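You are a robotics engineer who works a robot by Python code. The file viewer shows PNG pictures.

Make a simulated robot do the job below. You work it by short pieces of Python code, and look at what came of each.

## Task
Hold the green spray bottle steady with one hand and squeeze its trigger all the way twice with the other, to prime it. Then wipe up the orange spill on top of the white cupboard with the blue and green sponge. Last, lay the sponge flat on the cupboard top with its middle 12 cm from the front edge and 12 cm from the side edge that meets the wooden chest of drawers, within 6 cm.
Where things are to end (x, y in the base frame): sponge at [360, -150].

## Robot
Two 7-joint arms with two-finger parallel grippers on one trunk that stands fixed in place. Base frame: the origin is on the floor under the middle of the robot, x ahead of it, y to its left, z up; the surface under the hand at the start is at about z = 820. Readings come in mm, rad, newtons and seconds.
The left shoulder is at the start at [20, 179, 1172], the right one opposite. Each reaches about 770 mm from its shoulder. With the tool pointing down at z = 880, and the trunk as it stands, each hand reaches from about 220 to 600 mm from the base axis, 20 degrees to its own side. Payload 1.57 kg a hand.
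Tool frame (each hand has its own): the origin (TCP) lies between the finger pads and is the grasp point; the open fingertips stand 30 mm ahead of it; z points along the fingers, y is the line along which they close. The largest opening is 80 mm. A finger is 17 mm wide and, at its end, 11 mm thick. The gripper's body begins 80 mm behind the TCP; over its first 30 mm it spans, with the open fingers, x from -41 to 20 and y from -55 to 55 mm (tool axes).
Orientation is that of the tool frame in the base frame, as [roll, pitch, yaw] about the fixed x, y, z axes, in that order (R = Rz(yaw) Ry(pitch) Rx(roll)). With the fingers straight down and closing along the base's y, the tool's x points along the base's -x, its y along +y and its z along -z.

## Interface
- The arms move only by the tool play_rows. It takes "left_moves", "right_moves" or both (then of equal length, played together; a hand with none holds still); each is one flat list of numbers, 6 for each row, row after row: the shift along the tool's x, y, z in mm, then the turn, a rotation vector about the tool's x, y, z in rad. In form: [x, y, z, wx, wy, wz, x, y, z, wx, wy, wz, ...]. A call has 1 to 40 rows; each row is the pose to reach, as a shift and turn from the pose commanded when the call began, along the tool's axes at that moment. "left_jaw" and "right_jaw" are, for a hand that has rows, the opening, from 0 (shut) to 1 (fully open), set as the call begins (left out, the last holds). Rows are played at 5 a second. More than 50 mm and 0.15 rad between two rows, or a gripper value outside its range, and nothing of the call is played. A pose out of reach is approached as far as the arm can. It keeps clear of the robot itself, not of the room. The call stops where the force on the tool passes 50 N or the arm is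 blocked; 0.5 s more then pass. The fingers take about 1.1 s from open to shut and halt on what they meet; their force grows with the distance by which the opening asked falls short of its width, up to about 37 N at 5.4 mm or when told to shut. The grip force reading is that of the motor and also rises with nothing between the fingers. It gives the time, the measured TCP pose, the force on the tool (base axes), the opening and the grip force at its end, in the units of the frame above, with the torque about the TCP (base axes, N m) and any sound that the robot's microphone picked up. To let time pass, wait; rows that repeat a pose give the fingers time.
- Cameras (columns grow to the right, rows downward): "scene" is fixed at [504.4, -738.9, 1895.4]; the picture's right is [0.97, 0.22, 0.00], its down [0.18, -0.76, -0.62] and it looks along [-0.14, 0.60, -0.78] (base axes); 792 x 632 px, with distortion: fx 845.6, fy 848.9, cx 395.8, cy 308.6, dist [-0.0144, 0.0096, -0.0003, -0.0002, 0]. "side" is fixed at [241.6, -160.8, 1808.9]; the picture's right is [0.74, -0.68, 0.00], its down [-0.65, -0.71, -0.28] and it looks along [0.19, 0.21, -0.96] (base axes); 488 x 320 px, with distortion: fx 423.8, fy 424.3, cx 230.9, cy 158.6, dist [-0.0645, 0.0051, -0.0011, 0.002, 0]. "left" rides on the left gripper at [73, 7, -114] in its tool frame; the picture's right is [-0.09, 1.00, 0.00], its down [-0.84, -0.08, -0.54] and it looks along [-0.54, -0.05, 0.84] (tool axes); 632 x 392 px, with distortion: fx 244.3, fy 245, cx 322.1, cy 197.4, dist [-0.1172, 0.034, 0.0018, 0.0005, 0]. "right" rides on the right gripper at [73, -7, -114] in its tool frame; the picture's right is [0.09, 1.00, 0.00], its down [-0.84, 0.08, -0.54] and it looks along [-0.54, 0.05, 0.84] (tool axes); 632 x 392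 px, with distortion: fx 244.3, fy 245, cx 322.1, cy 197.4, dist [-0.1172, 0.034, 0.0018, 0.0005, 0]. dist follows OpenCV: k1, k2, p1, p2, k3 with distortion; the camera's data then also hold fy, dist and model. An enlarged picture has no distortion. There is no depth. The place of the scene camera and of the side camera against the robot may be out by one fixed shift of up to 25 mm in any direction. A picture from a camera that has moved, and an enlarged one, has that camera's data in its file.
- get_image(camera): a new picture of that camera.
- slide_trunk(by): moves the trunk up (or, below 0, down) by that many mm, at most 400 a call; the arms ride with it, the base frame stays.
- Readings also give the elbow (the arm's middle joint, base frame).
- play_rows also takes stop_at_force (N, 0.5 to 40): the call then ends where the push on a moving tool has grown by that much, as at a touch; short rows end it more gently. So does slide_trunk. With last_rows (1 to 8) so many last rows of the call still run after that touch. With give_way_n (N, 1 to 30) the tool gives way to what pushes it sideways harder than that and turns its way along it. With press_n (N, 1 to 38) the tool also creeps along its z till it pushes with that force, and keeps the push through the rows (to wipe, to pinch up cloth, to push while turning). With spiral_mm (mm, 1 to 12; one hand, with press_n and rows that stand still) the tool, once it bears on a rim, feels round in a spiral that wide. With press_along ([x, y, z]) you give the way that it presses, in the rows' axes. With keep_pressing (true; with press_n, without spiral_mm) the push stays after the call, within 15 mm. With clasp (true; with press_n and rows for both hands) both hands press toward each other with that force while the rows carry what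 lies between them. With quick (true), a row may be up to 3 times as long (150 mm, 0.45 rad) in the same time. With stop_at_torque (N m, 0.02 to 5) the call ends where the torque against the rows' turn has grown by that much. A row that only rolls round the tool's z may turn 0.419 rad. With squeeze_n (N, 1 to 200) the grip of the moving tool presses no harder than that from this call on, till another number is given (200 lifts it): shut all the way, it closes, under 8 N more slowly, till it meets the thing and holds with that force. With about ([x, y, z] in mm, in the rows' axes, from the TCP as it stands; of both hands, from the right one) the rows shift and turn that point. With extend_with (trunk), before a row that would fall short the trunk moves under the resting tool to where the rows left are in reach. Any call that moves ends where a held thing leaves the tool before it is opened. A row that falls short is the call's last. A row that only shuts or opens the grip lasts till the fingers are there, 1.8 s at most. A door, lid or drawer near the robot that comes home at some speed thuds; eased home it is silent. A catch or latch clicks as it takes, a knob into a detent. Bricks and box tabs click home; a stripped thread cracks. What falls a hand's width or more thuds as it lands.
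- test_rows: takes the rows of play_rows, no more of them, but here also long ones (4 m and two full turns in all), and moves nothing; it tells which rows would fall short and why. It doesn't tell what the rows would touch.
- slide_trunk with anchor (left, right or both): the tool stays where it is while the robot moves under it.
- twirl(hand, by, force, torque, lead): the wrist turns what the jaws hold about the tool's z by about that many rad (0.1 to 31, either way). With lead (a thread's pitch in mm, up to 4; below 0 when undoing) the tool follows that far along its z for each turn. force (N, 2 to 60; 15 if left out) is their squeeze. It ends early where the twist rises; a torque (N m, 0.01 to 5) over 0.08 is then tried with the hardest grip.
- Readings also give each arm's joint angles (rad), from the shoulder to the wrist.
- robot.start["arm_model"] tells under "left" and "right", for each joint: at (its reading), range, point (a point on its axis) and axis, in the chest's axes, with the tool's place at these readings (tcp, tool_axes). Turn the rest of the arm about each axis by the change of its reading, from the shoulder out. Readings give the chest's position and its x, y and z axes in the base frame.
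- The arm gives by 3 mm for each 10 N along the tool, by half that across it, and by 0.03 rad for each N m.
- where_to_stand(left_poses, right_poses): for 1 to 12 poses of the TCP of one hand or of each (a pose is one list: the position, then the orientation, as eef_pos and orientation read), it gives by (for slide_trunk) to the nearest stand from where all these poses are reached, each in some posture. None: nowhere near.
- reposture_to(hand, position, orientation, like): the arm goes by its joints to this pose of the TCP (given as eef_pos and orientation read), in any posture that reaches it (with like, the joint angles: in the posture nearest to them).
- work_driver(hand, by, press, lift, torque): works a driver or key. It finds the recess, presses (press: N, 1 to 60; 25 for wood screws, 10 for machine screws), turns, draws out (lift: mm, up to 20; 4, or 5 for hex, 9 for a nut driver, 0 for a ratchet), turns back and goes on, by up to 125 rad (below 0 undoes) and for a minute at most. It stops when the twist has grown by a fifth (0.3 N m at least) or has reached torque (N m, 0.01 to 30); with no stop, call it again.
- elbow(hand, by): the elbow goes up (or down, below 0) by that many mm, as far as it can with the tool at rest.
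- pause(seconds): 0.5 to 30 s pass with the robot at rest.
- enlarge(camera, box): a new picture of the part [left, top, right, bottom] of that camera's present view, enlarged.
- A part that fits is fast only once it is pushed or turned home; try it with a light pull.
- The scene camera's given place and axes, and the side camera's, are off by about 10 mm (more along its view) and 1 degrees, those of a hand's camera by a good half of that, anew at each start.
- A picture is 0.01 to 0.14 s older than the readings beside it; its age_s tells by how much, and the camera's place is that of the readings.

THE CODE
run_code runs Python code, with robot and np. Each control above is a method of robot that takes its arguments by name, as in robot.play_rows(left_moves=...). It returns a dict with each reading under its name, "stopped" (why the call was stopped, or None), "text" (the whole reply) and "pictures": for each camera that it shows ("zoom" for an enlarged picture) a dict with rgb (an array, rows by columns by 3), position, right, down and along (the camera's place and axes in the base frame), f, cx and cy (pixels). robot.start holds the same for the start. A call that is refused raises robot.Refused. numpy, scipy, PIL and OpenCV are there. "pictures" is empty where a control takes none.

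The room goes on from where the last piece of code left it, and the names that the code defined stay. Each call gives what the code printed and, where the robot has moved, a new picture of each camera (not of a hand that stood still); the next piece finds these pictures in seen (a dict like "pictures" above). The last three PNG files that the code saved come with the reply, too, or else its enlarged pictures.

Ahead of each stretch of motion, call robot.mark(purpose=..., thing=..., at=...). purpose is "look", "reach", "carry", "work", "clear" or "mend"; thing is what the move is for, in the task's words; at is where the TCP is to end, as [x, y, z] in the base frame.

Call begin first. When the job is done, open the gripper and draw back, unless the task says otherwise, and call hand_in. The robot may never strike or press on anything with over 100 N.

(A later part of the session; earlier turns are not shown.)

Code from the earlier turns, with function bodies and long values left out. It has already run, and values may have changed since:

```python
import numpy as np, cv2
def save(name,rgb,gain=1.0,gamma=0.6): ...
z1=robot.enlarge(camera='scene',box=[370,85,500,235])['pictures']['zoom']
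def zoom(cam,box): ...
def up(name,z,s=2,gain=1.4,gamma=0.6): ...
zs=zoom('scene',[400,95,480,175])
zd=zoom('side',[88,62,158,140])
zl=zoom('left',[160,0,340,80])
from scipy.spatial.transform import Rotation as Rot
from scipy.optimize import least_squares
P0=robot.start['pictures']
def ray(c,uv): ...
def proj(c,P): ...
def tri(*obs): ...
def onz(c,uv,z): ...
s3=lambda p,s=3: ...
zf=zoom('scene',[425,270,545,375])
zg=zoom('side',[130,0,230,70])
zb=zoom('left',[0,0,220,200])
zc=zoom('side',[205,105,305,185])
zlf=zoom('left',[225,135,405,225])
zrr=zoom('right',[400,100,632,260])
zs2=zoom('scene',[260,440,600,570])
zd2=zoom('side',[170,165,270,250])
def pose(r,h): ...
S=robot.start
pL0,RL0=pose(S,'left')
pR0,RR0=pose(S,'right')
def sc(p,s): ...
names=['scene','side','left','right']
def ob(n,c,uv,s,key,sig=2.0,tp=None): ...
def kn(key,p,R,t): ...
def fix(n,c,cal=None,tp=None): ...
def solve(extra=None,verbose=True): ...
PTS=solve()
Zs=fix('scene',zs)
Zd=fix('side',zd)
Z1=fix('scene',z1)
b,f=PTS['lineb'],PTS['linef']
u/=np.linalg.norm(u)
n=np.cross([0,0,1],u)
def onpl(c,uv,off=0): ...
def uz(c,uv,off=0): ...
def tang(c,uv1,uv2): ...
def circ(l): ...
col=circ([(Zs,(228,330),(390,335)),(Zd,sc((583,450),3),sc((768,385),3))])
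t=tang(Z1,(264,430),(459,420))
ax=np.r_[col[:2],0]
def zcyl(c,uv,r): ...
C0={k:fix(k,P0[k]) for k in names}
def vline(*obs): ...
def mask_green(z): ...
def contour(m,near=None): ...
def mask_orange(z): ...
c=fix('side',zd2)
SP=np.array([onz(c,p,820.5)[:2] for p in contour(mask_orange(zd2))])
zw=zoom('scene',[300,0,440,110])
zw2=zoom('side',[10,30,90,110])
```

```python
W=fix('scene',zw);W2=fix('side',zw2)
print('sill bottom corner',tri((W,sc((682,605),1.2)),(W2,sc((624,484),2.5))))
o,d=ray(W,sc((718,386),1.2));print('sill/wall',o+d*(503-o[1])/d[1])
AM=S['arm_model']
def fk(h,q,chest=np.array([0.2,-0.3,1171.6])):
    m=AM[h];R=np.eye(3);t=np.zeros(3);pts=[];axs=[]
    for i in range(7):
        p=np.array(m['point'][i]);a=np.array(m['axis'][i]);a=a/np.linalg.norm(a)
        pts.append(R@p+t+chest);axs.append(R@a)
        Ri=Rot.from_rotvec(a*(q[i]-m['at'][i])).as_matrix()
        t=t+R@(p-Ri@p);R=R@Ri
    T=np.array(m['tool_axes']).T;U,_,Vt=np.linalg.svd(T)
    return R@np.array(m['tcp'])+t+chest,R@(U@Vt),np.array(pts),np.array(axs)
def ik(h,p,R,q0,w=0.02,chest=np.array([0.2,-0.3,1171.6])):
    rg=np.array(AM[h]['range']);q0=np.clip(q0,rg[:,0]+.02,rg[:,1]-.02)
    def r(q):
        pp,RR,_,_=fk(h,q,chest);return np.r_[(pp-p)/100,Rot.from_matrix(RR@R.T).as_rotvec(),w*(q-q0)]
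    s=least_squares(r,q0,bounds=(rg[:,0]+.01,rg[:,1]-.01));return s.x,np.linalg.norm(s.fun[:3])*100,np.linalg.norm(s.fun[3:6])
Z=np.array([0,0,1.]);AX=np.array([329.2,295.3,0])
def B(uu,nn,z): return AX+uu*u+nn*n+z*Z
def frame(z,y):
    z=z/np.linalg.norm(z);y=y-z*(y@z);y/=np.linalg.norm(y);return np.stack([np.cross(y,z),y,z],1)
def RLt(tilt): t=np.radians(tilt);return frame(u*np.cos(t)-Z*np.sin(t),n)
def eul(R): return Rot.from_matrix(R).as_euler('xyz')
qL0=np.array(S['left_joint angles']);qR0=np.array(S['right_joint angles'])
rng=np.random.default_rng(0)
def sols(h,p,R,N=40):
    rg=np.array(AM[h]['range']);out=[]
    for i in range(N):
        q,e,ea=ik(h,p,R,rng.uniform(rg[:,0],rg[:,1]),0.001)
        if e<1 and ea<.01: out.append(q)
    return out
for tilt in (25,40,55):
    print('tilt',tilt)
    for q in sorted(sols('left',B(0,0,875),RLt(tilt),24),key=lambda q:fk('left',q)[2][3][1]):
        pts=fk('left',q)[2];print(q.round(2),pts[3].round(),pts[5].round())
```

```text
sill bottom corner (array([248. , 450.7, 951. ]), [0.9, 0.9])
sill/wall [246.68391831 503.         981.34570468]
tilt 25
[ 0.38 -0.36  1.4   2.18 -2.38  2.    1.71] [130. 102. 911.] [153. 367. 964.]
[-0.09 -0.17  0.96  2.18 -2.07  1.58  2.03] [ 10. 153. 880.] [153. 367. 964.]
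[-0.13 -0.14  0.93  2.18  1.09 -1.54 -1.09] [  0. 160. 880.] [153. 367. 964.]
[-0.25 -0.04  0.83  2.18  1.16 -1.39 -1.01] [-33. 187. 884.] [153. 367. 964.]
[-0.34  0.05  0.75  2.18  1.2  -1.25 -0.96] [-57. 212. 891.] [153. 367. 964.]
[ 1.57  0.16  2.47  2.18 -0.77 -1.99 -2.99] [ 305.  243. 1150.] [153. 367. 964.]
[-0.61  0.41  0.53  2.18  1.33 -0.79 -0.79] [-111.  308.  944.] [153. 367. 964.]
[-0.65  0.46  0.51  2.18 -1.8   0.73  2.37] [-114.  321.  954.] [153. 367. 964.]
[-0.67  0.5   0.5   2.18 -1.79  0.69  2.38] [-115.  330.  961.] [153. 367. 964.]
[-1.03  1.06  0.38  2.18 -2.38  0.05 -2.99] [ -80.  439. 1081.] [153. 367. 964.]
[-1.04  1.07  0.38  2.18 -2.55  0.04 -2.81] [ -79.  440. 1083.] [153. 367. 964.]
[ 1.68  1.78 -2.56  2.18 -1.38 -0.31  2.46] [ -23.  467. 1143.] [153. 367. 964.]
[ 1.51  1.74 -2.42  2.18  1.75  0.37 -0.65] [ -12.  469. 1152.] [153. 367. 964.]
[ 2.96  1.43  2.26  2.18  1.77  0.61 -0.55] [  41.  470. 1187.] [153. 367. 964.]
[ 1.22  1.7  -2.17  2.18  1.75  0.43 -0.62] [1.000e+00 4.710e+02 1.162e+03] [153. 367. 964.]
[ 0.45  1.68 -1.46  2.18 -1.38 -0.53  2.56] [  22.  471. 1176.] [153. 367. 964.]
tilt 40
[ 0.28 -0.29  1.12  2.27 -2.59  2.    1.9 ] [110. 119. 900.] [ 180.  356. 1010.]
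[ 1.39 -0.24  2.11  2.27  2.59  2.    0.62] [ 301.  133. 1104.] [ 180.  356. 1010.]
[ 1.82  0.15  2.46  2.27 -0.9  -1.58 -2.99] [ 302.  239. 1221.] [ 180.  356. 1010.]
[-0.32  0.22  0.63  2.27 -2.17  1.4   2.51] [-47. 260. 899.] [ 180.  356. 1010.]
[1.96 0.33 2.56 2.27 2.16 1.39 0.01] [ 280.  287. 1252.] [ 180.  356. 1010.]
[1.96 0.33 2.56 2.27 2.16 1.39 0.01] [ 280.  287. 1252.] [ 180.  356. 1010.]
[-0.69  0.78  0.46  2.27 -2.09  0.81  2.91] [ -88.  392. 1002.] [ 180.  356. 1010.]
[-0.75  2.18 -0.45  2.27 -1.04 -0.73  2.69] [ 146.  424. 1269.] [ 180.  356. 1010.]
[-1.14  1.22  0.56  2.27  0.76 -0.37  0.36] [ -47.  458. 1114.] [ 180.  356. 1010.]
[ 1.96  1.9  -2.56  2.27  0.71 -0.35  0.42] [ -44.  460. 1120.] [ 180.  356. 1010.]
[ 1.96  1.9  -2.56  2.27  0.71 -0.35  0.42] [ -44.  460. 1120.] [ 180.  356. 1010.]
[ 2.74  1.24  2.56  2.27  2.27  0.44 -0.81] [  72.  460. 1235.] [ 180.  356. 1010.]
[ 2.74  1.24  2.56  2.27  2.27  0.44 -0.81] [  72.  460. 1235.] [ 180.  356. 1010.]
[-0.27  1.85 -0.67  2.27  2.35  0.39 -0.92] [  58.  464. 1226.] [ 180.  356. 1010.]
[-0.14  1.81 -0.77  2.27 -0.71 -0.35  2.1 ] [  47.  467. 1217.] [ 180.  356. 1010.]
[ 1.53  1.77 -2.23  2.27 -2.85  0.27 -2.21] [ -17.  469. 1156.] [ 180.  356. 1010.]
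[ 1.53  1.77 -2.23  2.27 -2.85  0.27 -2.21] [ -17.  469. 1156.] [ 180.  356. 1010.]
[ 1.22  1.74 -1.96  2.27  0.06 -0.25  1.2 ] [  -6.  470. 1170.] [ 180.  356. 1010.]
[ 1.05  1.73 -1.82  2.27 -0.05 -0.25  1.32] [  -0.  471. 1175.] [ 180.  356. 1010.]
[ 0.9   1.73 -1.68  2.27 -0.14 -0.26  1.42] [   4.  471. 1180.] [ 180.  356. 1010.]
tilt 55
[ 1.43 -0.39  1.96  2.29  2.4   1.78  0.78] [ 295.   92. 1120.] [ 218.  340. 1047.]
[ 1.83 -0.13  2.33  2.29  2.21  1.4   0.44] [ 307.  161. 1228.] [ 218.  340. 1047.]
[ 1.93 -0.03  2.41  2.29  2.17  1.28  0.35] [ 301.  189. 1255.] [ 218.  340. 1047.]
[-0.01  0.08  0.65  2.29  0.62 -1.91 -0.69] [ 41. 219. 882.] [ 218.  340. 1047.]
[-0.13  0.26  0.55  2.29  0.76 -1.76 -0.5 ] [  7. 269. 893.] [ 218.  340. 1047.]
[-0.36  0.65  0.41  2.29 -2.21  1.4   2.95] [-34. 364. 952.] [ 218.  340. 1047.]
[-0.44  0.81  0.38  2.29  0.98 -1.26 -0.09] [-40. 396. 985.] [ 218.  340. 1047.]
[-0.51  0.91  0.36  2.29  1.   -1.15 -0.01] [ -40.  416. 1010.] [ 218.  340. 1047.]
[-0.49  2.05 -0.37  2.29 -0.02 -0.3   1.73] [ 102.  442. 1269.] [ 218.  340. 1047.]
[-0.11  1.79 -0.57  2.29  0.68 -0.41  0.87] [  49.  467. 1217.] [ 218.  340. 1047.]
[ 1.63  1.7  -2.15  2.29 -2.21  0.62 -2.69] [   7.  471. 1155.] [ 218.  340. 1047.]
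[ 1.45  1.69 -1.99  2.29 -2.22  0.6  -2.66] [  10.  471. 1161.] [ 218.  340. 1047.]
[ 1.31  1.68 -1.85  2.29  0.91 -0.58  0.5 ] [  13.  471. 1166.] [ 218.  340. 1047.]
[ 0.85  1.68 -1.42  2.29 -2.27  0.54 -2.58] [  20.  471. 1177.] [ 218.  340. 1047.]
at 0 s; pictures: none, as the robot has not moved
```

```python
from scipy.spatial.transform import Slerp
def RRt(tilt,up=True):
    t=np.radians(tilt);return frame(n*np.cos(t)-Z*np.sin(t),u if up else -u)
def simrows(h,poses,q0,chest=np.array([0.2,-0.3,1171.6]),show=2):
    q=q0.copy();out=[]
    for i,(p,R) in enumerate(poses):
        q,e,ea=ik(h,p,R,q,0.02,chest);out.append(q)
        pts=fk(h,q,chest)[2]
        if show and (i%show==0 or i==len(poses)-1): print(i,p.round(),q.round(2),'el',pts[3].round(),'wr',pts[5].round(),round(e,1),round(ea,3))
    return out
def lin(p0,R0,p1,R1,N):
    sl=Slerp([0,1],Rot.from_matrix([R0,R1]));return [(p0+(p1-p0)*s,sl(s).as_matrix()) for s in np.linspace(0,1,N+1)[1:]]
def torows(poses,p0,R0):
    out=[]
    for p,R in poses: out+=list(R0.T@(p-p0))+list(Rot.from_matrix(R0.T@R).as_rotvec())
    return [float(x) for x in out]
ys=np.array([np.cos(np.radians(16.8)),np.sin(np.radians(16.8)),0])
for upp in (True,False):
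    print('camera up',upp)
    R1=RRt(15,upp);pre=B(15,0,979)-R1[:,2]*90
    ps=lin(pR0,RR0,pre,R1,16)+lin(pre,R1,B(15,0,979),R1,2)
    qs=simrows('right',ps,qR0,show=3)
    R2=frame(-Z,ys if upp else -ys)
    ps2=lin(B(15,0,979),R1,pre,R1,2)+lin(pre,R1,np.array([495,66,900.]),R2,12)+lin(np.array([495,66,900.]),R2,np.array([495,66,860.]),R2,1)+lin(np.array([495,66,860.]),R2,np.array([332,50,860.]),R2,3)+lin(np.array([332,50,860.]),R2,np.array([360,-150,860.]),R2,3)
    simrows('right',ps2,qs[-1],show=3)
    print(robot.test_rows(right_moves=torows(ps+ps2[::2],pR0,RR0))['text'])
```

```text
camera up True
0 [ 444.  -78. 1049.] [ 1.58  0.5  -1.29  1.49 -1.5   1.81 -2.03] el [ 289. -295. 1183.] wr [ 454.  -95. 1258.] 0.0 0.0
3 [ 417.  -21. 1040.] [ 1.48  0.5  -1.21  1.55 -1.36  1.65 -1.65] el [ 288. -296. 1156.] wr [ 446.  -92. 1235.] 0.0 0.0
6 [ 391.   37. 1030.] [ 1.34  0.53 -1.16  1.71 -1.34  1.37 -1.27] el [ 280. -305. 1121.] wr [ 419.  -87. 1198.] 0.0 0.0
9 [ 364.   94. 1021.] [ 1.17  0.55 -1.16  1.92 -1.51  1.02 -0.83] el [ 266. -309. 1081.] wr [ 371.  -70. 1152.] 0.0 0.0
12 [ 337.  152. 1012.] [ 0.93  0.46 -1.14  2.1  -2.04  0.81 -0.21] el [ 246. -285. 1019.] wr [ 308.  -36. 1102.] 0.0 0.0
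15 [ 311.  209. 1002.] [ 0.51  0.18 -1.06  2.16 -2.74  0.88  0.21] el [ 174. -207.  924.] wr [ 235.   21. 1057.] 0.0 0.0
17 [343. 290. 979.] [ 0.58 -0.06 -1.11  1.77 -2.77  0.73  0.17] el [ 188. -138.  936.] wr [ 267.  102. 1033.] 0.0 0.0
0 [327. 249. 991.] [ 0.54  0.06 -1.09  1.97 -2.76  0.81  0.19] el [ 182. -172.  928.] wr [ 251.   61. 1045.] 0.0 0.0
3 [341. 185. 985.] [ 0.73  0.25 -1.06  2.07 -2.42  0.99  0.08] el [ 222. -229.  965.] wr [ 284.    7. 1081.] 0.0 0.0
6 [387. 149. 960.] [ 0.97  0.26 -1.08  1.82 -2.07  1.2  -0.21] el [ 264. -231. 1019.] wr [ 355.    6. 1110.] 0.0 0.0
9 [434. 114. 934.] [ 1.15  0.17 -1.15  1.48 -1.91  1.42 -0.51] el [ 291. -205. 1063.] wr [ 421.   25. 1124.] 0.0 0.0
12 [480.  78. 909.] [ 1.3  -0.01 -1.27  1.02 -1.91  1.58 -0.85] el [ 303. -150. 1101.] wr [ 478.   55. 1117.] 0.0 0.0
15 [441.  61. 860.] [ 1.21  0.05 -1.36  1.2  -1.98  1.6  -0.77] el [ 295. -167. 1073.] wr [ 441.   61. 1070.] 0.0 0.0
18 [341. -17. 860.] [ 1.09  0.43 -1.37  1.89 -1.99  1.69 -0.47] el [ 268. -276. 1049.] wr [ 341.  -17. 1070.] 0.0 0.0
20 [ 360. -150.  860.] [ 1.07  0.83 -1.31  1.98 -1.92  1.59 -0.77] el [ 213. -377. 1075.] wr [ 360. -150. 1070.] 0.0 0.0
every row is in reach
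camera up False
0 [ 444.  -78. 1049.] [ 1.59  0.53 -1.3   1.62 -1.58  1.77 -2.12] el [ 284. -304. 1184.] wr [ 429.  -89. 1258.] 0.0 0.0
3 [ 417.  -21. 1040.] [ 1.51  0.57 -1.27  1.92 -1.72  1.56 -2.07] el [ 280. -314. 1165.] wr [ 364.  -67. 1238.] 0.0 0.0
6 [ 391.   37. 1030.] [ 1.42  0.56 -1.29  2.14 -1.97  1.36 -2.04] el [ 280. -311. 1140.] wr [ 310.  -50. 1204.] 0.0 0.0
9 [ 364.   94. 1021.] [ 1.3   0.5  -1.35  2.26 -2.31  1.19 -2.04] el [ 280. -296. 1106.] wr [ 270.  -32. 1160.] 0.0 0.0
12 [ 337.  152. 1012.] [ 1.16  0.42 -1.44  2.27 -2.68  1.   -2.1 ] el [ 275. -274. 1063.] wr [ 244.   -9. 1110.] 0.0 0.0
15 [ 311.  209. 1002.] [ 0.76  0.28 -1.28  2.16 -2.85  0.78 -2.57] el [ 224. -234.  969.] wr [ 235.   21. 1057.] 0.0 0.001
17 [343. 290. 979.] [ 0.75  0.01 -1.28  1.77 -2.85  0.66 -2.67] el [ 226. -156.  965.] wr [ 267.  102. 1033.] 0.0 0.0
0 [327. 249. 991.] [ 0.73  0.14 -1.26  1.97 -2.85  0.74 -2.66] el [ 221. -193.  960.] wr [ 251.   61. 1045.] 0.0 0.0
3 [341. 185. 985.] [ 0.96  0.35 -1.29  2.07 -2.44  0.82 -2.81] el [ 257. -253. 1016.] wr [ 284.    7. 1081.] 0.0 0.0
6 [387. 149. 960.] [ 1.72  0.31 -1.95  1.83 -1.75  0.45 -2.99] el [ 304. -242. 1203.] wr [ 354.    7. 1110.] 0.1 0.006
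9 [434. 114. 934.] [ 2.04  0.04 -2.37  1.73 -1.57  0.3  -2.99] el [ 289. -171. 1286.] wr [ 370.   18. 1110.] 4.9 0.231
12 [480.  78. 909.] [ 2.08 -0.14 -2.56  1.63 -1.63  0.34 -2.99] el [ 282. -123. 1290.] wr [ 384.   26. 1089.] 9.6 0.452
15 [441.  61. 860.] [ 2.   -0.17 -2.56  1.67 -1.68  0.45 -2.99] el [ 289. -115. 1268.] wr [ 359.   33. 1052.] 8.4 0.392
18 [341. -17. 860.] [ 2.09 -0.   -2.56  2.06 -1.71  0.51 -2.99] el [ 284. -163. 1297.] wr [ 302.  -25. 1065.] 4.2 0.184
20 [ 360. -150.  860.] [ 2.    0.51 -2.56  2.22 -2.1   0.86 -2.99] el [ 268. -309. 1258.] wr [ 295. -129. 1058.] 9.3 0.34
right hand would fall short: row 23, 24, 25, 26, 27, 28, 29 (row 23: joint 7 at its end (1 is at the shoulder); short by 39.0 mm and 0.244 rad; another posture of the arm reaches the last pose; with extend_with the robot looks for a place from which the rows are in reach)
at 0 s; pictures: scene, side
```

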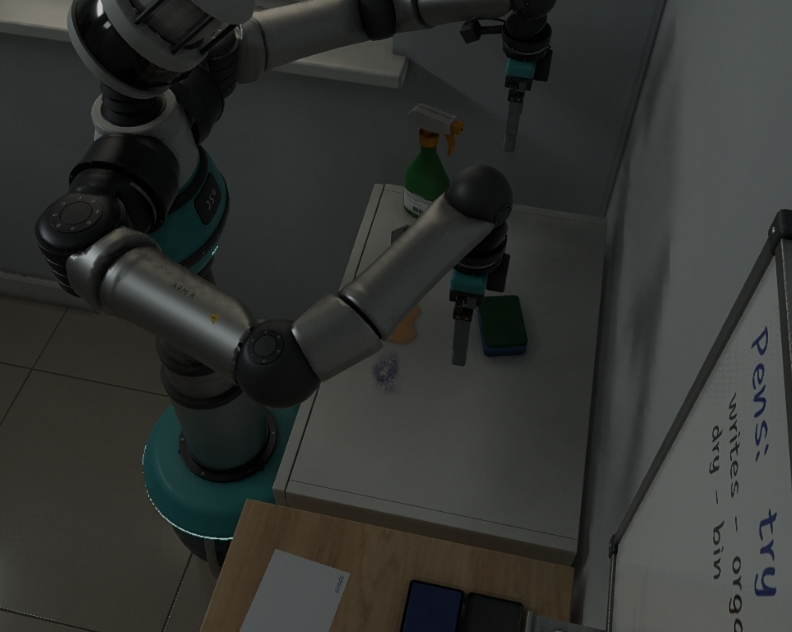

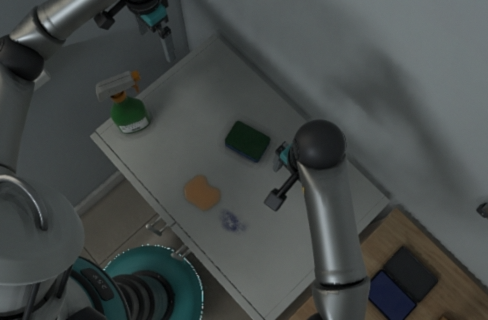

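```python
from scipy.interpolate import CubicSpline, PchipInterpolator
from scipy.spatial.transform import RotationSpline
def path(way,step=32,ang=0.11,ease=True):
    # smooth path through (p,R) waypoints
    ps=np.array([w[0] for w in way],float);Rs=Rot.from_matrix([w[1] for w in way])
    seg=[max(np.linalg.norm(ps[i+1]-ps[i])/step,(Rs[i].inv()*Rs[i+1]).magnitude()/ang,1e-3) for i in range(len(way)-1)]
    T=np.r_[0,np.cumsum(seg)]
    if len(way)>2: fp=PchipInterpolator(T,ps)
    else: fp=lambda t: ps[0]+(ps[1]-ps[0])*t/T[-1]
    fr=Slerp(T,Rs)
    N=int(np.ceil(T[-1]))+(2 if ease else 0)
    w=np.ones(N)
    if ease and N>=3: w[0]=w[-1]=.4;w[1]=min(w[1],.8);w[-2]=min(w[-2],.8)
    ts=np.minimum(np.cumsum(w)/w.sum()*T[-1],T[-1])
    return [(fp(t),fr(t).as_matrix()) for t in ts]
way=[(pL0,RL0),(B(60,25,1085),RLt(80)),(B(-10,0,1075),RLt(65)),(B(-35,0,985),RLt(42)),(B(-30,0,900),RLt(30)),(B(-5,0,868),RLt(30))]
psL=path(way);print(len(psL))
qs=simrows('left',psL,qL0,show=1)
print(robot.test_rows(left_moves=torows(psL,pL0,RL0))['text'])
```

```text
16
0 [ 455.  309. 1050.] [ 1.38  0.9  -0.95  1.43  1.37 -2.    0.41] el [ 219.  392. 1150.] wr [ 452.  310. 1260.] 0.0 0.0
1 [ 446.  304. 1063.] [ 1.39  0.94 -0.94  1.52  1.41 -2.    0.39] el [ 211.  400. 1153.] wr [ 435.  307. 1273.] 0.0 0.0
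2 [ 430.  300. 1076.] [ 1.38  0.99 -0.9   1.63  1.46 -1.99  0.35] el [ 198.  411. 1155.] wr [ 411.  306. 1285.] 0.0 0.0
3 [ 411.  297. 1083.] [ 1.36  1.07 -0.87  1.75  1.51 -1.96  0.32] el [ 180.  423. 1156.] wr [ 383.  307. 1291.] 0.0 0.0
4 [ 389.  296. 1085.] [ 1.32  1.17 -0.83  1.88  1.57 -1.9   0.28] el [ 154.  439. 1157.] wr [ 352.  311. 1291.] 0.0 0.0
5 [ 355.  297. 1082.] [ 1.25  1.38 -0.8   2.09  1.65 -1.71  0.32] el [  98.  461. 1167.] wr [ 298.  320. 1283.] 0.0 0.0
6 [ 324.  299. 1077.] [ 1.23  1.62 -0.85  2.26  1.72 -1.47  0.29] el [  32.  471. 1187.] wr [ 247.  330. 1270.] 0.0 0.0
7 [ 313.  301. 1067.] [ 1.24  1.8  -0.95  2.36  1.72 -1.23  0.24] el [ -15.  468. 1201.] wr [ 218.  339. 1250.] 0.0 0.0
8 [ 305.  304. 1045.] [ 1.25  1.95 -1.12  2.44  1.66 -0.97  0.17] el [ -55.  459. 1209.] wr [ 192.  349. 1216.] 0.0 0.0
9 [ 299.  307. 1017.] [ 1.24  2.05 -1.33  2.49  1.55 -0.7   0.11] el [ -81.  450. 1213.] wr [ 170.  359. 1174.] 0.0 0.0
10 [297. 308. 988.] [ 1.24  2.08 -1.55  2.49  1.38 -0.45  0.09] el [ -92.  446. 1211.] wr [ 153.  366. 1130.] 0.0 0.0
11 [297. 308. 958.] [ 1.31  2.07 -1.8   2.45  1.17 -0.29  0.14] el [ -92.  448. 1194.] wr [ 144.  370. 1088.] 0.0 0.001
12 [299. 308. 926.] [ 1.53  2.05 -2.13  2.38  0.97 -0.18  0.17] el [ -94.  448. 1161.] wr [ 137.  373. 1043.] 0.0 0.001
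13 [302. 306. 897.] [ 1.75  2.06 -2.43  2.29  0.87 -0.09  0.14] el [ -95.  445. 1129.] wr [ 134.  375. 1002.] 0.0 0.001
14 [315. 301. 877.] [ 1.85  1.98 -2.56  2.23  0.27 -0.08  0.75] el [ -70.  453. 1122.] wr [149. 371. 985.] 0.8 0.016
15 [325. 297. 868.] [ 1.75  1.83 -2.56  2.21 -0.85 -0.18  1.93] el [ -35.  464. 1138.] wr [157. 365. 975.] 0.3 0.01
left hand would fall short: row 15 (row 15: joint 3 at its end (1 is at the shoulder); short by 5.0 mm and 0.0 rad; another posture of the arm reaches the last pose; with extend_with the robot looks for a place from which the rows are in reach)
at 0 s; pictures: scene, side
```

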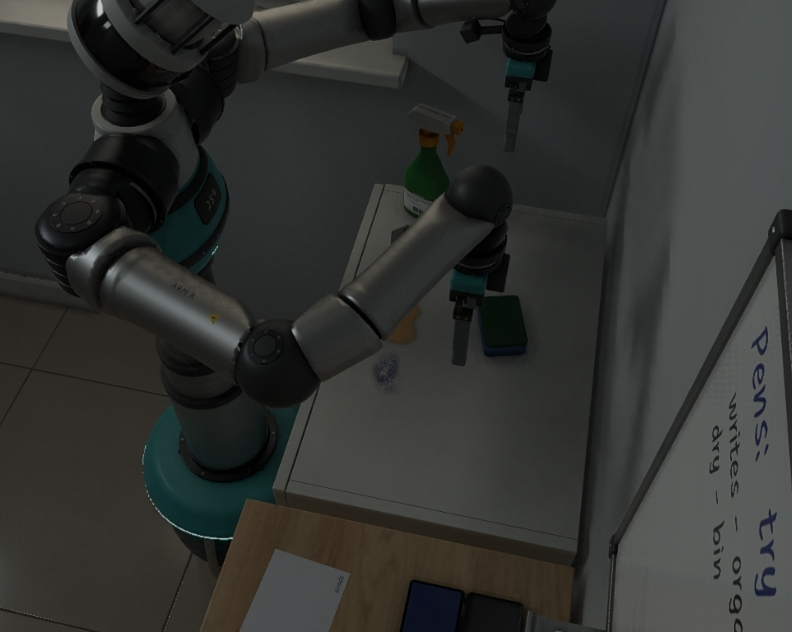

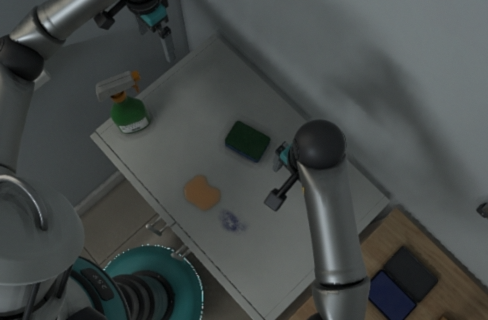

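```python
def hand_pts(w=80):
    P=[]
    for s in(-1,1):
        for z in np.arange(-80,31,10):
            for x in(-8.5,8.5):
                for y in (w/2,w/2+(11 if z>0 else 16)): P.append((x,s*y,z))
    for z in(-80,-95,-110,-130):
        for x in np.linspace(-41,20,4):
            for y in np.linspace(-58,58,7): P.append((x,y,z))
    for z in(-140,-170,-210,-250):
        for a in np.linspace(0,6.28,12,endpoint=False): P.append((42*np.cos(a),42*np.sin(a),z))
    for x in (55,95):
        for y in(-25,25):
            for z in(-100,-140): P.append((x,y,z))
    return np.array(P,float)
HP=hand_pts()
def bottle_pts():
    P=[]
    for z in np.arange(822,1000,6):
        a=np.interp(z,[820,905,925,958,979,980,998],[43,43,34,13.5,13.5,16.3,16.3]);bb=np.interp(z,[820,905,925,958,979,980,998],[27.5,27.5,23,13.5,13.5,16.3,16.3])
        for t in np.linspace(0,6.28,24,endpoint=False): P.append(B(a*np.cos(t),bb*np.sin(t),z))
    for uu in np.arange(-37,60,6):
        for nn in(-12,0,12):
            for z in np.linspace(1002 if uu<-20 else (1012 if uu<20 else 1022),1044,5): P.append(B(uu,nn,z))
    for z in np.arange(973,1022,6):
        for nn in (-6,6): P+= [B(40,nn,z),B(47,nn,z)]
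    return np.array(P)
from scipy.spatial import cKDTree
BT=cKDTree(bottle_pts())
def boxd(P,lo,hi):
    return np.linalg.norm(np.maximum(np.maximum(np.array(lo)-P,P-np.array(hi)),0),axis=1)
def clear(h,q,chest=np.array([0.2,-0.3,1171.6])):
    p,R,pts,_=fk(h,q,chest);H=p+HP@R.T
    A=np.r_[np.linspace(pts[1],pts[3],6),np.linspace(pts[3],pts[5],6)]
    d={}
    d['bottle']=min(BT.query(H)[0].min(),BT.query(A)[0].min()-48)
    for k,(lo,hi) in dict(wall=([-1e4,503,0],[1e4,1e4,1e4]),sill=([-1e4,450,951],[249,600,982]),cup=([226,-266,0],[645,347,821]),back=([654,-1e4,0],[1e4,1e4,1e4])).items():
        d[k]=min(boxd(H,lo,hi).min(),boxd(A,lo,hi).min()-48)
    return d
pre=B(-40,0,900);Rp=RLt(30)
cands=sorted(sols('left',pre,Rp,60),key=lambda q:np.linalg.norm(q-qL0))
for q in cands:
    if fk('left',q)[2][3][2]>1050: continue
    ds=[clear('left',qL0+(q-qL0)*s) for s in np.linspace(0,1,25)]
    print(q.round(2),round(np.linalg.norm(q-qL0),2),fk('left',q)[2][3].round(),{k:round(min(d[k] for d in ds)) for k in ds[0]})
q=ik('left',pre,Rp,np.array([-.4,.3,.6,2.2,1.2,-1.1,-.7]))[0]
for s in np.linspace(0,1,11):
    qq=qL0+(q-qL0)*s;p,R,pts,_=fk('left',qq);print(round(s,1),p.round(),R[:,2].round(2),pts[3].round(),{k:round(v) for k,v in clear('left',qq).items()})
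```

```text
[-0.38  0.08  0.88  2.31  1.23 -1.41 -0.85] 3.12 [-71. 224. 897.] {'bottle': -46, 'wall': 67, 'sill': 27, 'cup': 50, 'back': 135}
[-0.58  0.26  0.77  2.31  1.31 -1.14 -0.76] 3.16 [-114.  274.  930.] {'bottle': -46, 'wall': 67, 'sill': 27, 'cup': 41, 'back': 138}
[-0.61  0.3   0.75  2.31  1.32 -1.09 -0.75] 3.17 [-120.  283.  936.] {'bottle': -43, 'wall': 67, 'sill': 27, 'cup': 40, 'back': 139}
[ 0.06 -0.19  1.19  2.31  1.   -1.91 -1.09] 3.24 [ 49. 150. 882.] {'bottle': -25, 'wall': 67, 'sill': 27, 'cup': 57, 'back': 130}
[ 0.15 -0.22  1.26  2.31  0.94 -2.   -1.15] 3.3 [ 73. 141. 886.] {'bottle': -22, 'wall': 64, 'sill': 27, 'cup': 57, 'back': 130}
[-0.82  0.51  0.68  2.31  1.38 -0.79 -0.67] 3.31 [-143.  337.  988.] {'bottle': -44, 'wall': 67, 'sill': 27, 'cup': 23, 'back': 142}
[-0.8   0.5   0.68  2.31 -1.76  0.82  2.47] 5.48 [-142.  333.  983.] {'bottle': -45, 'wall': 67, 'sill': 26, 'cup': 55, 'back': 9}
[-0.64  0.32  0.74  2.31 -1.81  1.06  2.4 ] 5.58 [-124.  289.  942.] {'bottle': -44, 'wall': 67, 'sill': 27, 'cup': 57, 'back': 0}
[-0.57  0.25  0.77  2.31 -1.84  1.16  2.38] 5.63 [-112.  270.  927.] {'bottle': -46, 'wall': 67, 'sill': 27, 'cup': 57, 'back': 0}
[ 0.15 -0.22  1.25  2.31 -2.2   2.    1.99] 6.26 [ 73. 141. 886.] {'bottle': -22, 'wall': 65, 'sill': 27, 'cup': 57, 'back': 0}
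0.0 [ 459.  312. 1043.] [-0.  0. -1.] [ 223.  388. 1145.] {'bottle': 63, 'wall': 67, 'sill': 126, 'cup': 192, 'back': 147}
0.1 [ 465.  259. 1009.] [ 0.04 -0.14 -0.99] [ 225.  377. 1106.] {'bottle': 49, 'wall': 78, 'sill': 96, 'cup': 151, 'back': 140}
0.2 [461. 211. 981.] [ 0.08 -0.3  -0.95] [ 218.  366. 1065.] {'bottle': 11, 'wall': 89, 'sill': 70, 'cup': 118, 'back': 139}
0.3 [453. 175. 962.] [ 0.12 -0.46 -0.88] [ 201.  355. 1024.] {'bottle': -18, 'wall': 100, 'sill': 56, 'cup': 94, 'back': 146}
0.4 [442. 152. 949.] [ 0.18 -0.6  -0.78] [175. 344. 987.] {'bottle': -29, 'wall': 111, 'sill': 58, 'cup': 80, 'back': 160}
0.5 [430. 145. 939.] [ 0.26 -0.69 -0.68] [140. 333. 954.] {'bottle': -36, 'wall': 122, 'sill': 69, 'cup': 72, 'back': 177}
0.6 [416. 155. 931.] [ 0.37 -0.73 -0.58] [ 98. 322. 928.] {'bottle': -41, 'wall': 133, 'sill': 82, 'cup': 66, 'back': 188}
0.7 [397. 180. 921.] [ 0.5  -0.71 -0.5 ] [ 49. 311. 912.] {'bottle': -37, 'wall': 117, 'sill': 79, 'cup': 61, 'back': 204}
0.8 [372. 217. 910.] [ 0.62 -0.63 -0.46] [ -5. 299. 906.] {'bottle': 2, 'wall': 97, 'sill': 49, 'cup': 49, 'back': 229}
0.9 [337. 262. 902.] [ 0.73 -0.5  -0.47] [-59. 286. 911.] {'bottle': 0, 'wall': 81, 'sill': 33, 'cup': 41, 'back': 267}
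1.0 [292. 310. 900.] [ 0.8  -0.32 -0.5 ] [-113.  273.  929.] {'bottle': 14, 'wall': 73, 'sill': 27, 'cup': 57, 'back': 315}
at 0 s; pictures: none, as the robot has not moved
```

```python
import time
MOD={}
for h in('left','right'):
    m=AM[h];a=np.array(m['axis']);a/=np.linalg.norm(a,axis=1)[:,None]
    K=np.array([[[0,-v[2],v[1]],[v[2],0,-v[0]],[-v[1],v[0],0]] for v in a])
    U,_,Vt=np.linalg.svd(np.array(m['tool_axes']).T)
    MOD[h]=(np.array(m['point']),a,K,K@K,np.array(m['at']),np.array(m['tcp']),U@Vt,np.array(m['range']))
CH=np.array([0.2,-0.3,1171.6])
def fk(h,q,chest=None):
    chest=CH if chest is None else chest
    P,a,K,K2,at,tcp,T,_=MOD[h];d=q-at
    Rs=np.eye(3)+np.sin(d)[:,None,None]*K+(1-np.cos(d))[:,None,None]*K2
    R=np.eye(3);t=chest.copy();pts=np.empty((7,3));axs=np.empty((7,3))
    for i in range(7):
        pts[i]=R@P[i]+t;axs[i]=R@a[i];R=R@Rs[i];t=pts[i]-R@P[i]
    return R@tcp+t,R@T,pts,axs
def fik(h,p,R,q,it=3,Wt=np.ones(7)):
    rg=MOD[h][7];q=q.copy()
    for k in range(it):
        pp,RR,pts,axs=fk(h,q);E=R@RR.T
        e=np.r_[(p-pp)/1000,.5*np.array([E[2,1]-E[1,2],E[0,2]-E[2,0],E[1,0]-E[0,1]])]
        J=np.r_[np.cross(axs,pp-pts).T/1000,axs.T];w=Wt.copy()
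        for _ in range(2):
            dq=w*(J.T@np.linalg.solve((J*w)@J.T+1e-5*np.eye(6),e))
            bad=((q+dq<rg[:,0])&(dq<0))|((q+dq>rg[:,1])&(dq>0))
            if not bad.any(): break
            w=np.where(bad,1e-3,w)
        q=np.clip(q+dq,rg[:,0],rg[:,1])
    return q,np.linalg.norm(e[:3])*1000+np.linalg.norm(e[3:])*200
GL=(B(-5,0,868),RLt(30))
def mk(x):
    return [(pL0,RL0)]+[(v[:3]*100,Rot.from_rotvec(v[3:]).as_matrix()@RLt(45)) for v in x.reshape(-1,6)]+[(B(-30,0,905),RLt(30)),GL]
def cost(x,verb=False,Wt=np.ones(7)):
    way=mk(x);ps=path(way,step=30,ang=.1,ease=False);q=qL0.copy();c=0;L=0
    for i,(p,R) in enumerate(ps):
        q2,e=fik('left',p,R,q,3,Wt);L+=np.linalg.norm(q2-q);q=q2;d=clear('left',q)
        need=28 if i<len(ps)-5 else 9
        c+=max(0,need-d['bottle'])**2*.03+max(0,45-d['wall'])**2*.01+max(0,28-d['sill'])**2*.01+max(0,22-d['cup'])**2*.01+max(0,40-d['back'])**2*.01+min(e,50)*.1+max(0,q[3]-2.46)*20
        if verb: print(i,p.round(),R[:,2].round(2),q.round(2),fk('left',q)[2][3].round(),{k:round(v) for k,v in d.items()})
    return c+L+len(ps)*.15
def v6(p,R): return np.r_[np.array(p)/100,Rot.from_matrix(R@RLt(45).T).as_rotvec()]
def Rdir(z,y=np.array([0,1.,0])): return frame(np.array(z,float),y)
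inits=[np.r_[v6([450,170,1020],Rdir([.3,-.4,-.85])),v6([340,170,990],Rdir([.6,-.5,-.6])),v6([270,300,960],Rdir([.7,-.35,-.6]))],
       np.r_[v6([450,150,980],Rdir([.5,0,-.85])),v6([340,170,930],Rdir([.8,-.2,-.5])),v6([250,300,940],Rdir([.7,-.35,-.6]))],
       np.r_[v6([520,290,1130],Rdir([.7,-.1,-.7])),v6([400,280,1160],Rdir([1,-.3,0])),v6([290,310,1050],Rdir([.92,-.37,-.1]))]]
t=time.time()
for x in inits: print(cost(x))
print(time.time()-t)
def cem(x,iters=14,N=28,s=.25):
    sig=np.ones_like(x)*s;best=(cost(x),x)
    for it in range(iters):
        X=x+sig*rng.standard_normal((N,len(x)));cs=np.array([cost(v) for v in X]);o=np.argsort(cs)[:7]
        if cs[o[0]]<best[0]: best=(cs[o[0]],X[o[0]])
        sig=.7*sig+.3*np.sqrt(((X[o]-x)**2).mean(0));x=X[o].mean(0)
    return best
res=[cem(x,10,24,.15) for x in inits];print([r[0] for r in res],time.time()-t)
```

```text
449.84422898787454
417.99485674134024
348.0284180161771
0.230757474899292
[np.float64(199.61397196935016), np.float64(207.9277565355031), np.float64(113.86373343532524)] 47.109819173812866
at 0 s; pictures: none, as the robot has not moved
```

```python
for r in res: print(cost(r[1],True));print()
```

```text
l': 36, 'sill': 35, 'cup': 86, 'back': 186}
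9 [405. 142. 925.] [ 0.66 -0.36 -0.66] [ 0.55  1.15 -0.88  2.34  0.61 -0.91  1.  ] [ 108.  436. 1063.] {'bottle': 22, 'wall': 19, 'sill': 34, 'cup': 67, 'back': 208}
10 [378. 149. 909.] [ 0.71 -0.39 -0.59] [ 0.33  1.25 -0.85  2.4   0.32 -0.72  1.16] [  74.  449. 1073.] {'bottle': 28, 'wall': 6, 'sill': 43, 'cup': 52, 'back': 233}
11 [352. 158. 899.] [ 0.75 -0.42 -0.51] [ 0.07  1.34 -0.77  2.43 -0.07 -0.57  1.42] [  46.  458. 1086.] {'bottle': 27, 'wall': -3, 'sill': 47, 'cup': 44, 'back': 256}
12 [331. 168. 897.] [ 0.77 -0.45 -0.45] [-0.2   1.41 -0.64  2.44 -0.48 -0.49  1.76] [  30.  464. 1106.] {'bottle': 28, 'wall': -9, 'sill': 55, 'cup': 35, 'back': 276}
13 [307. 184. 905.] [ 0.77 -0.47 -0.43] [-0.45  1.62 -0.52  2.47 -0.94 -0.55  2.25] [  42.  470. 1160.] {'bottle': 25, 'wall': -15, 'sill': 73, 'cup': 50, 'back': 299}
14 [281. 205. 918.] [ 0.77 -0.5  -0.41] [-0.49  1.86 -0.68  2.49 -1.31 -0.75  2.66] [  71.  463. 1220.] {'bottle': 19, 'wall': -8, 'sill': 80, 'cup': 65, 'back': 324}
15 [259. 229. 932.] [ 0.76 -0.52 -0.39] [-0.45  2.01 -0.87  2.48 -1.55 -0.91  2.88] [  82.  452. 1258.] {'bottle': 18, 'wall': 3, 'sill': 64, 'cup': 79, 'back': 345}
16 [243. 251. 943.] [ 0.76 -0.54 -0.37] [-0.52  2.27 -1.06  2.48 -1.65 -1.3   2.97] [ 116.  417. 1312.] {'bottle': 23, 'wall': 38, 'sill': 52, 'cup': 131, 'back': 358}
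17 [237. 268. 947.] [ 0.75 -0.56 -0.35] [-1.15  2.51 -0.81  2.39 -1.59 -1.74  3.  ] [ 231.  368. 1244.] {'bottle': 12, 'wall': 62, 'sill': 29, 'cup': 97, 'back': 365}
18 [248. 283. 942.] [ 0.77 -0.49 -0.4 ] [-1.15  2.54 -0.82  2.38 -1.5  -1.73  3.  ] [ 237.  360. 1248.] {'bottle': 3, 'wall': 61, 'sill': 29, 'cup': 92, 'back': 357}
19 [269. 297. 929.] [ 0.79 -0.43 -0.45] [-0.97  2.44 -0.78  2.35 -1.43 -1.47  3.  ] [ 204.  382. 1274.] {'bottle': 3, 'wall': 61, 'sill': 27, 'cup': 81, 'back': 336}
20 [293. 305. 913.] [ 0.8  -0.36 -0.48] [-0.99  2.45 -0.69  2.32 -1.29 -1.39  2.96] [ 210.  378. 1271.] {'bottle': 9, 'wall': 69, 'sill': 29, 'cup': 68, 'back': 313}
21 [310. 305. 894.] [ 0.8  -0.32 -0.5 ] [-1.04  2.44 -0.58  2.28 -1.19 -1.34  2.92] [ 216.  378. 1259.] {'bottle': 11, 'wall': 77, 'sill': 30, 'cup': 51, 'back': 297}
22 [325. 297. 868.] [ 0.8  -0.32 -0.5 ] [-1.14  2.41 -0.44  2.2  -1.13 -1.3   2.89] [ 221.  382. 1235.] {'bottle': 13, 'wall': 73, 'sill': 34, 'cup': 25, 'back': 282}
207.9277565355031

0 [ 474.  289. 1059.] [ 0.06 -0.08 -1.  ] [ 1.38  0.83 -0.89  1.37  1.36 -1.98  0.46] [ 231.  380. 1148.] {'bottle': 86, 'wall': 75, 'sill': 132, 'cup': 203, 'back': 144}
1 [ 486.  268. 1075.] [ 0.11 -0.16 -0.98] [ 1.39  0.8  -0.85  1.36  1.39 -1.94  0.49] [ 237.  374. 1150.] {'bottle': 86, 'wall': 81, 'sill': 137, 'cup': 215, 'back': 136}
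2 [ 496.  249. 1090.] [ 0.17 -0.23 -0.96] [ 1.39  0.78 -0.81  1.36  1.42 -1.89  0.52] [ 241.  370. 1151.] {'bottle': 84, 'wall': 85, 'sill': 139, 'cup': 227, 'back': 131}
3 [ 504.  233. 1104.] [ 0.22 -0.31 -0.93] [ 1.39  0.77 -0.77  1.37  1.45 -1.84  0.55] [ 242.  369. 1151.] {'bottle': 82, 'wall': 86, 'sill': 139, 'cup': 238, 'back': 128}
4 [ 510.  219. 1117.] [ 0.28 -0.38 -0.88] [ 1.37  0.77 -0.73  1.39  1.47 -1.78  0.58] [ 242.  369. 1148.] {'bottle': 81, 'wall': 86, 'sill': 137, 'cup': 248, 'back': 126}
5 [ 514.  208. 1129.] [ 0.33 -0.44 -0.84] [ 1.35  0.78 -0.68  1.42  1.5  -1.71  0.61] [ 240.  371. 1144.] {'bottle': 79, 'wall': 84, 'sill': 132, 'cup': 257, 'back': 121}
6 [ 517.  198. 1140.] [ 0.38 -0.5  -0.78] [ 1.31  0.79 -0.64  1.46  1.52 -1.64  0.63] [ 236.  374. 1138.] {'bottle': 77, 'wall': 81, 'sill': 125, 'cup': 266, 'back': 115}
7 [ 519.  191. 1148.] [ 0.42 -0.56 -0.71] [ 1.26  0.81 -0.59  1.51  1.54 -1.56  0.65] [ 230.  378. 1129.] {'bottle': 76, 'wall': 77, 'sill': 116, 'cup': 262, 'back': 111}
8 [ 520.  185. 1155.] [ 0.47 -0.61 -0.64] [ 1.2   0.82 -0.54  1.55  1.57 -1.48  0.66] [ 224.  383. 1120.] {'bottle': 76, 'wall': 72, 'sill': 105, 'cup': 253, 'back': 108}
9 [ 520.  182. 1159.] [ 0.5  -0.65 -0.57] [ 1.13  0.84 -0.49  1.6   1.59 -1.38  0.66] [ 215.  388. 1108.] {'bottle': 72, 'wall': 67, 'sill': 93, 'cup': 242, 'back': 105}
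10 [ 520.  181. 1161.] [ 0.54 -0.69 -0.48] [ 1.05  0.86 -0.43  1.64  1.62 -1.29  0.64] [ 205.  393. 1095.] {'bottle': 68, 'wall': 62, 'sill': 79, 'cup': 231, 'back': 102}
11 [ 518.  182. 1161.] [ 0.58 -0.66 -0.47] [ 1.02  0.89 -0.42  1.7   1.58 -1.24  0.63] [ 198.  397. 1093.] {'bottle': 72, 'wall': 58, 'sill': 75, 'cup': 230, 'back': 101}
12 [ 512.  189. 1161.] [ 0.62 -0.62 -0.48] [ 0.99  0.93 -0.42  1.78  1.53 -1.21  0.62] [ 187.  406. 1094.] {'bottle': 82, 'wall': 49, 'sill': 72, 'cup': 234, 'back': 105}
13 [ 501.  200. 1161.] [ 0.66 -0.58 -0.48] [ 0.95  1.   -0.39  1.86  1.5  -1.18  0.61] [ 171.  418. 1095.] {'bottle': 87, 'wall': 37, 'sill': 70, 'cup': 241, 'back': 114}
14 [ 486.  213. 1160.] [ 0.71 -0.53 -0.47] [ 0.87  1.09 -0.35  1.95  1.48 -1.13  0.59] [ 148.  432. 1099.] {'bottle': 82, 'wall': 23, 'sill': 71, 'cup': 253, 'back': 126}
15 [ 469.  229. 1160.] [ 0.74 -0.49 -0.46] [ 0.76  1.2  -0.28  2.05  1.47 -1.06  0.57] [ 118.  447. 1109.] {'bottle': 77, 'wall': 8, 'sill': 79, 'cup': 275, 'back': 142}
16 [ 450.  245. 1160.] [ 0.78 -0.44 -0.44] [ 0.56  1.37 -0.15  2.14  1.49 -0.91  0.55] [  78.  463. 1133.] {'bottle': 72, 'wall': -8, 'sill': 103, 'cup': 295, 'back': 160}
17 [ 430.  261. 1159.] [ 0.82 -0.4  -0.41] [ 0.54  1.07  0.18  2.37  1.28 -1.41  0.47] [ 113.  437. 1070.] {'bottle': 94, 'wall': 18, 'sill': 41, 'cup': 240, 'back': 204}
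18 [ 410.  275. 1159.] [ 0.85 -0.36 -0.39] [ 0.21  1.    0.47  2.31  1.31 -1.29  0.35] [  76.  431. 1033.] {'bottle': 64, 'wall': 24, 'sill': 7, 'cup': 225, 'back': 199}
19 [ 390.  286. 1158.] [ 0.88 -0.32 -0.35] [ 0.1   0.94  0.62  2.38  1.29 -1.32  0.26] [  59.  423. 1015.] {'bottle': 68, 'wall': 32, 'sill': -5, 'cup': 219, 'back': 219}
20 [ 371.  294. 1156.] [ 0.9  -0.3  -0.31] [ 0.02  0.85  0.75  2.45  1.29 -1.34  0.18] [ 45. 411. 995.] {'bottle': 72, 'wall': 44, 'sill': -7, 'cup': 211, 'back': 238}
21 [ 346.  301. 1147.] [ 0.91 -0.31 -0.27] [-0.06  0.72  0.9   2.49  1.37 -1.36  0.09] [ 26. 387. 966.] {'bottle': 81, 'wall': 68, 'sill': 15, 'cup': 202, 'back': 263}
22 [ 317.  308. 1129.] [ 0.92 -0.32 -0.22] [-0.15  0.55  1.05  2.51  1.47 -1.38 -0.04] [ -0. 352. 936.] {'bottle': 74, 'wall': 70, 'sill': 44, 'cup': 206, 'back': 290}
23 [ 290.  314. 1107.] [ 0.93 -0.33 -0.17] [-0.23  0.37  1.17  2.51  1.58 -1.38 -0.21] [-27. 309. 914.] {'bottle': 54, 'wall': 59, 'sill': 62, 'cup': 208, 'back': 317}
24 [ 269.  318. 1082.] [ 0.93 -0.34 -0.12] [-0.28  0.21  1.24  2.51  1.68 -1.39 -0.38] [-48. 265. 900.] {'bottle': 33, 'wall': 59, 'sill': 69, 'cup': 186, 'back': 339}
25 [ 259.  320. 1057.] [ 0.94 -0.35 -0.08] [-0.3   0.08  1.25  2.47  1.73 -1.4  -0.53] [-56. 229. 894.] {'bottle': 26, 'wall': 57, 'sill': 57, 'cup': 161, 'back': 349}
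26 [ 261.  320. 1033.] [ 0.92 -0.35 -0.14] [-0.32  0.07  1.21  2.44  1.69 -1.43 -0.6 ] [-62. 225. 894.] {'bottle': 25, 'wall': 56, 'sill': 50, 'cup': 148, 'back': 347}
27 [ 266.  318. 1005.] [ 0.91 -0.36 -0.23] [-0.34  0.07  1.15  2.42  1.6  -1.45 -0.67] [-65. 224. 895.] {'bottle': 26, 'wall': 57, 'sill': 42, 'cup': 133, 'back': 341}
28 [275. 315. 976.] [ 0.88 -0.35 -0.31] [-0.35  0.06  1.08  2.4   1.5  -1.46 -0.73] [-66. 222. 895.] {'bottle': 33, 'wall': 60, 'sill': 35, 'cup': 116, 'back': 333}
29 [285. 312. 946.] [ 0.85 -0.35 -0.39] [-0.35  0.06  0.99  2.36  1.38 -1.45 -0.78] [-64. 221. 895.] {'bottle': 19, 'wall': 65, 'sill': 31, 'cup': 98, 'back': 322}
30 [296. 308. 917.] [ 0.82 -0.33 -0.46] [-0.34  0.07  0.9   2.33  1.25 -1.45 -0.81] [-60. 222. 893.] {'bottle': 13, 'wall': 72, 'sill': 31, 'cup': 74, 'back': 311}
31 [308. 304. 892.] [ 0.8  -0.32 -0.5 ] [-0.33  0.06  0.83  2.28  1.16 -1.42 -0.86] [-55. 216. 891.] {'bottle': 12, 'wall': 79, 'sill': 31, 'cup': 48, 'back': 299}
32 [325. 297. 868.] [ 0.8  -0.32 -0.5 ] [-0.3   0.03  0.77  2.2   1.1  -1.36 -0.92] [-46. 207. 888.] {'bottle': 13, 'wall': 86, 'sill': 34, 'cup': 25, 'back': 282}
113.86373343532524
at 0 s; pictures: none, as the robot has not moved
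```

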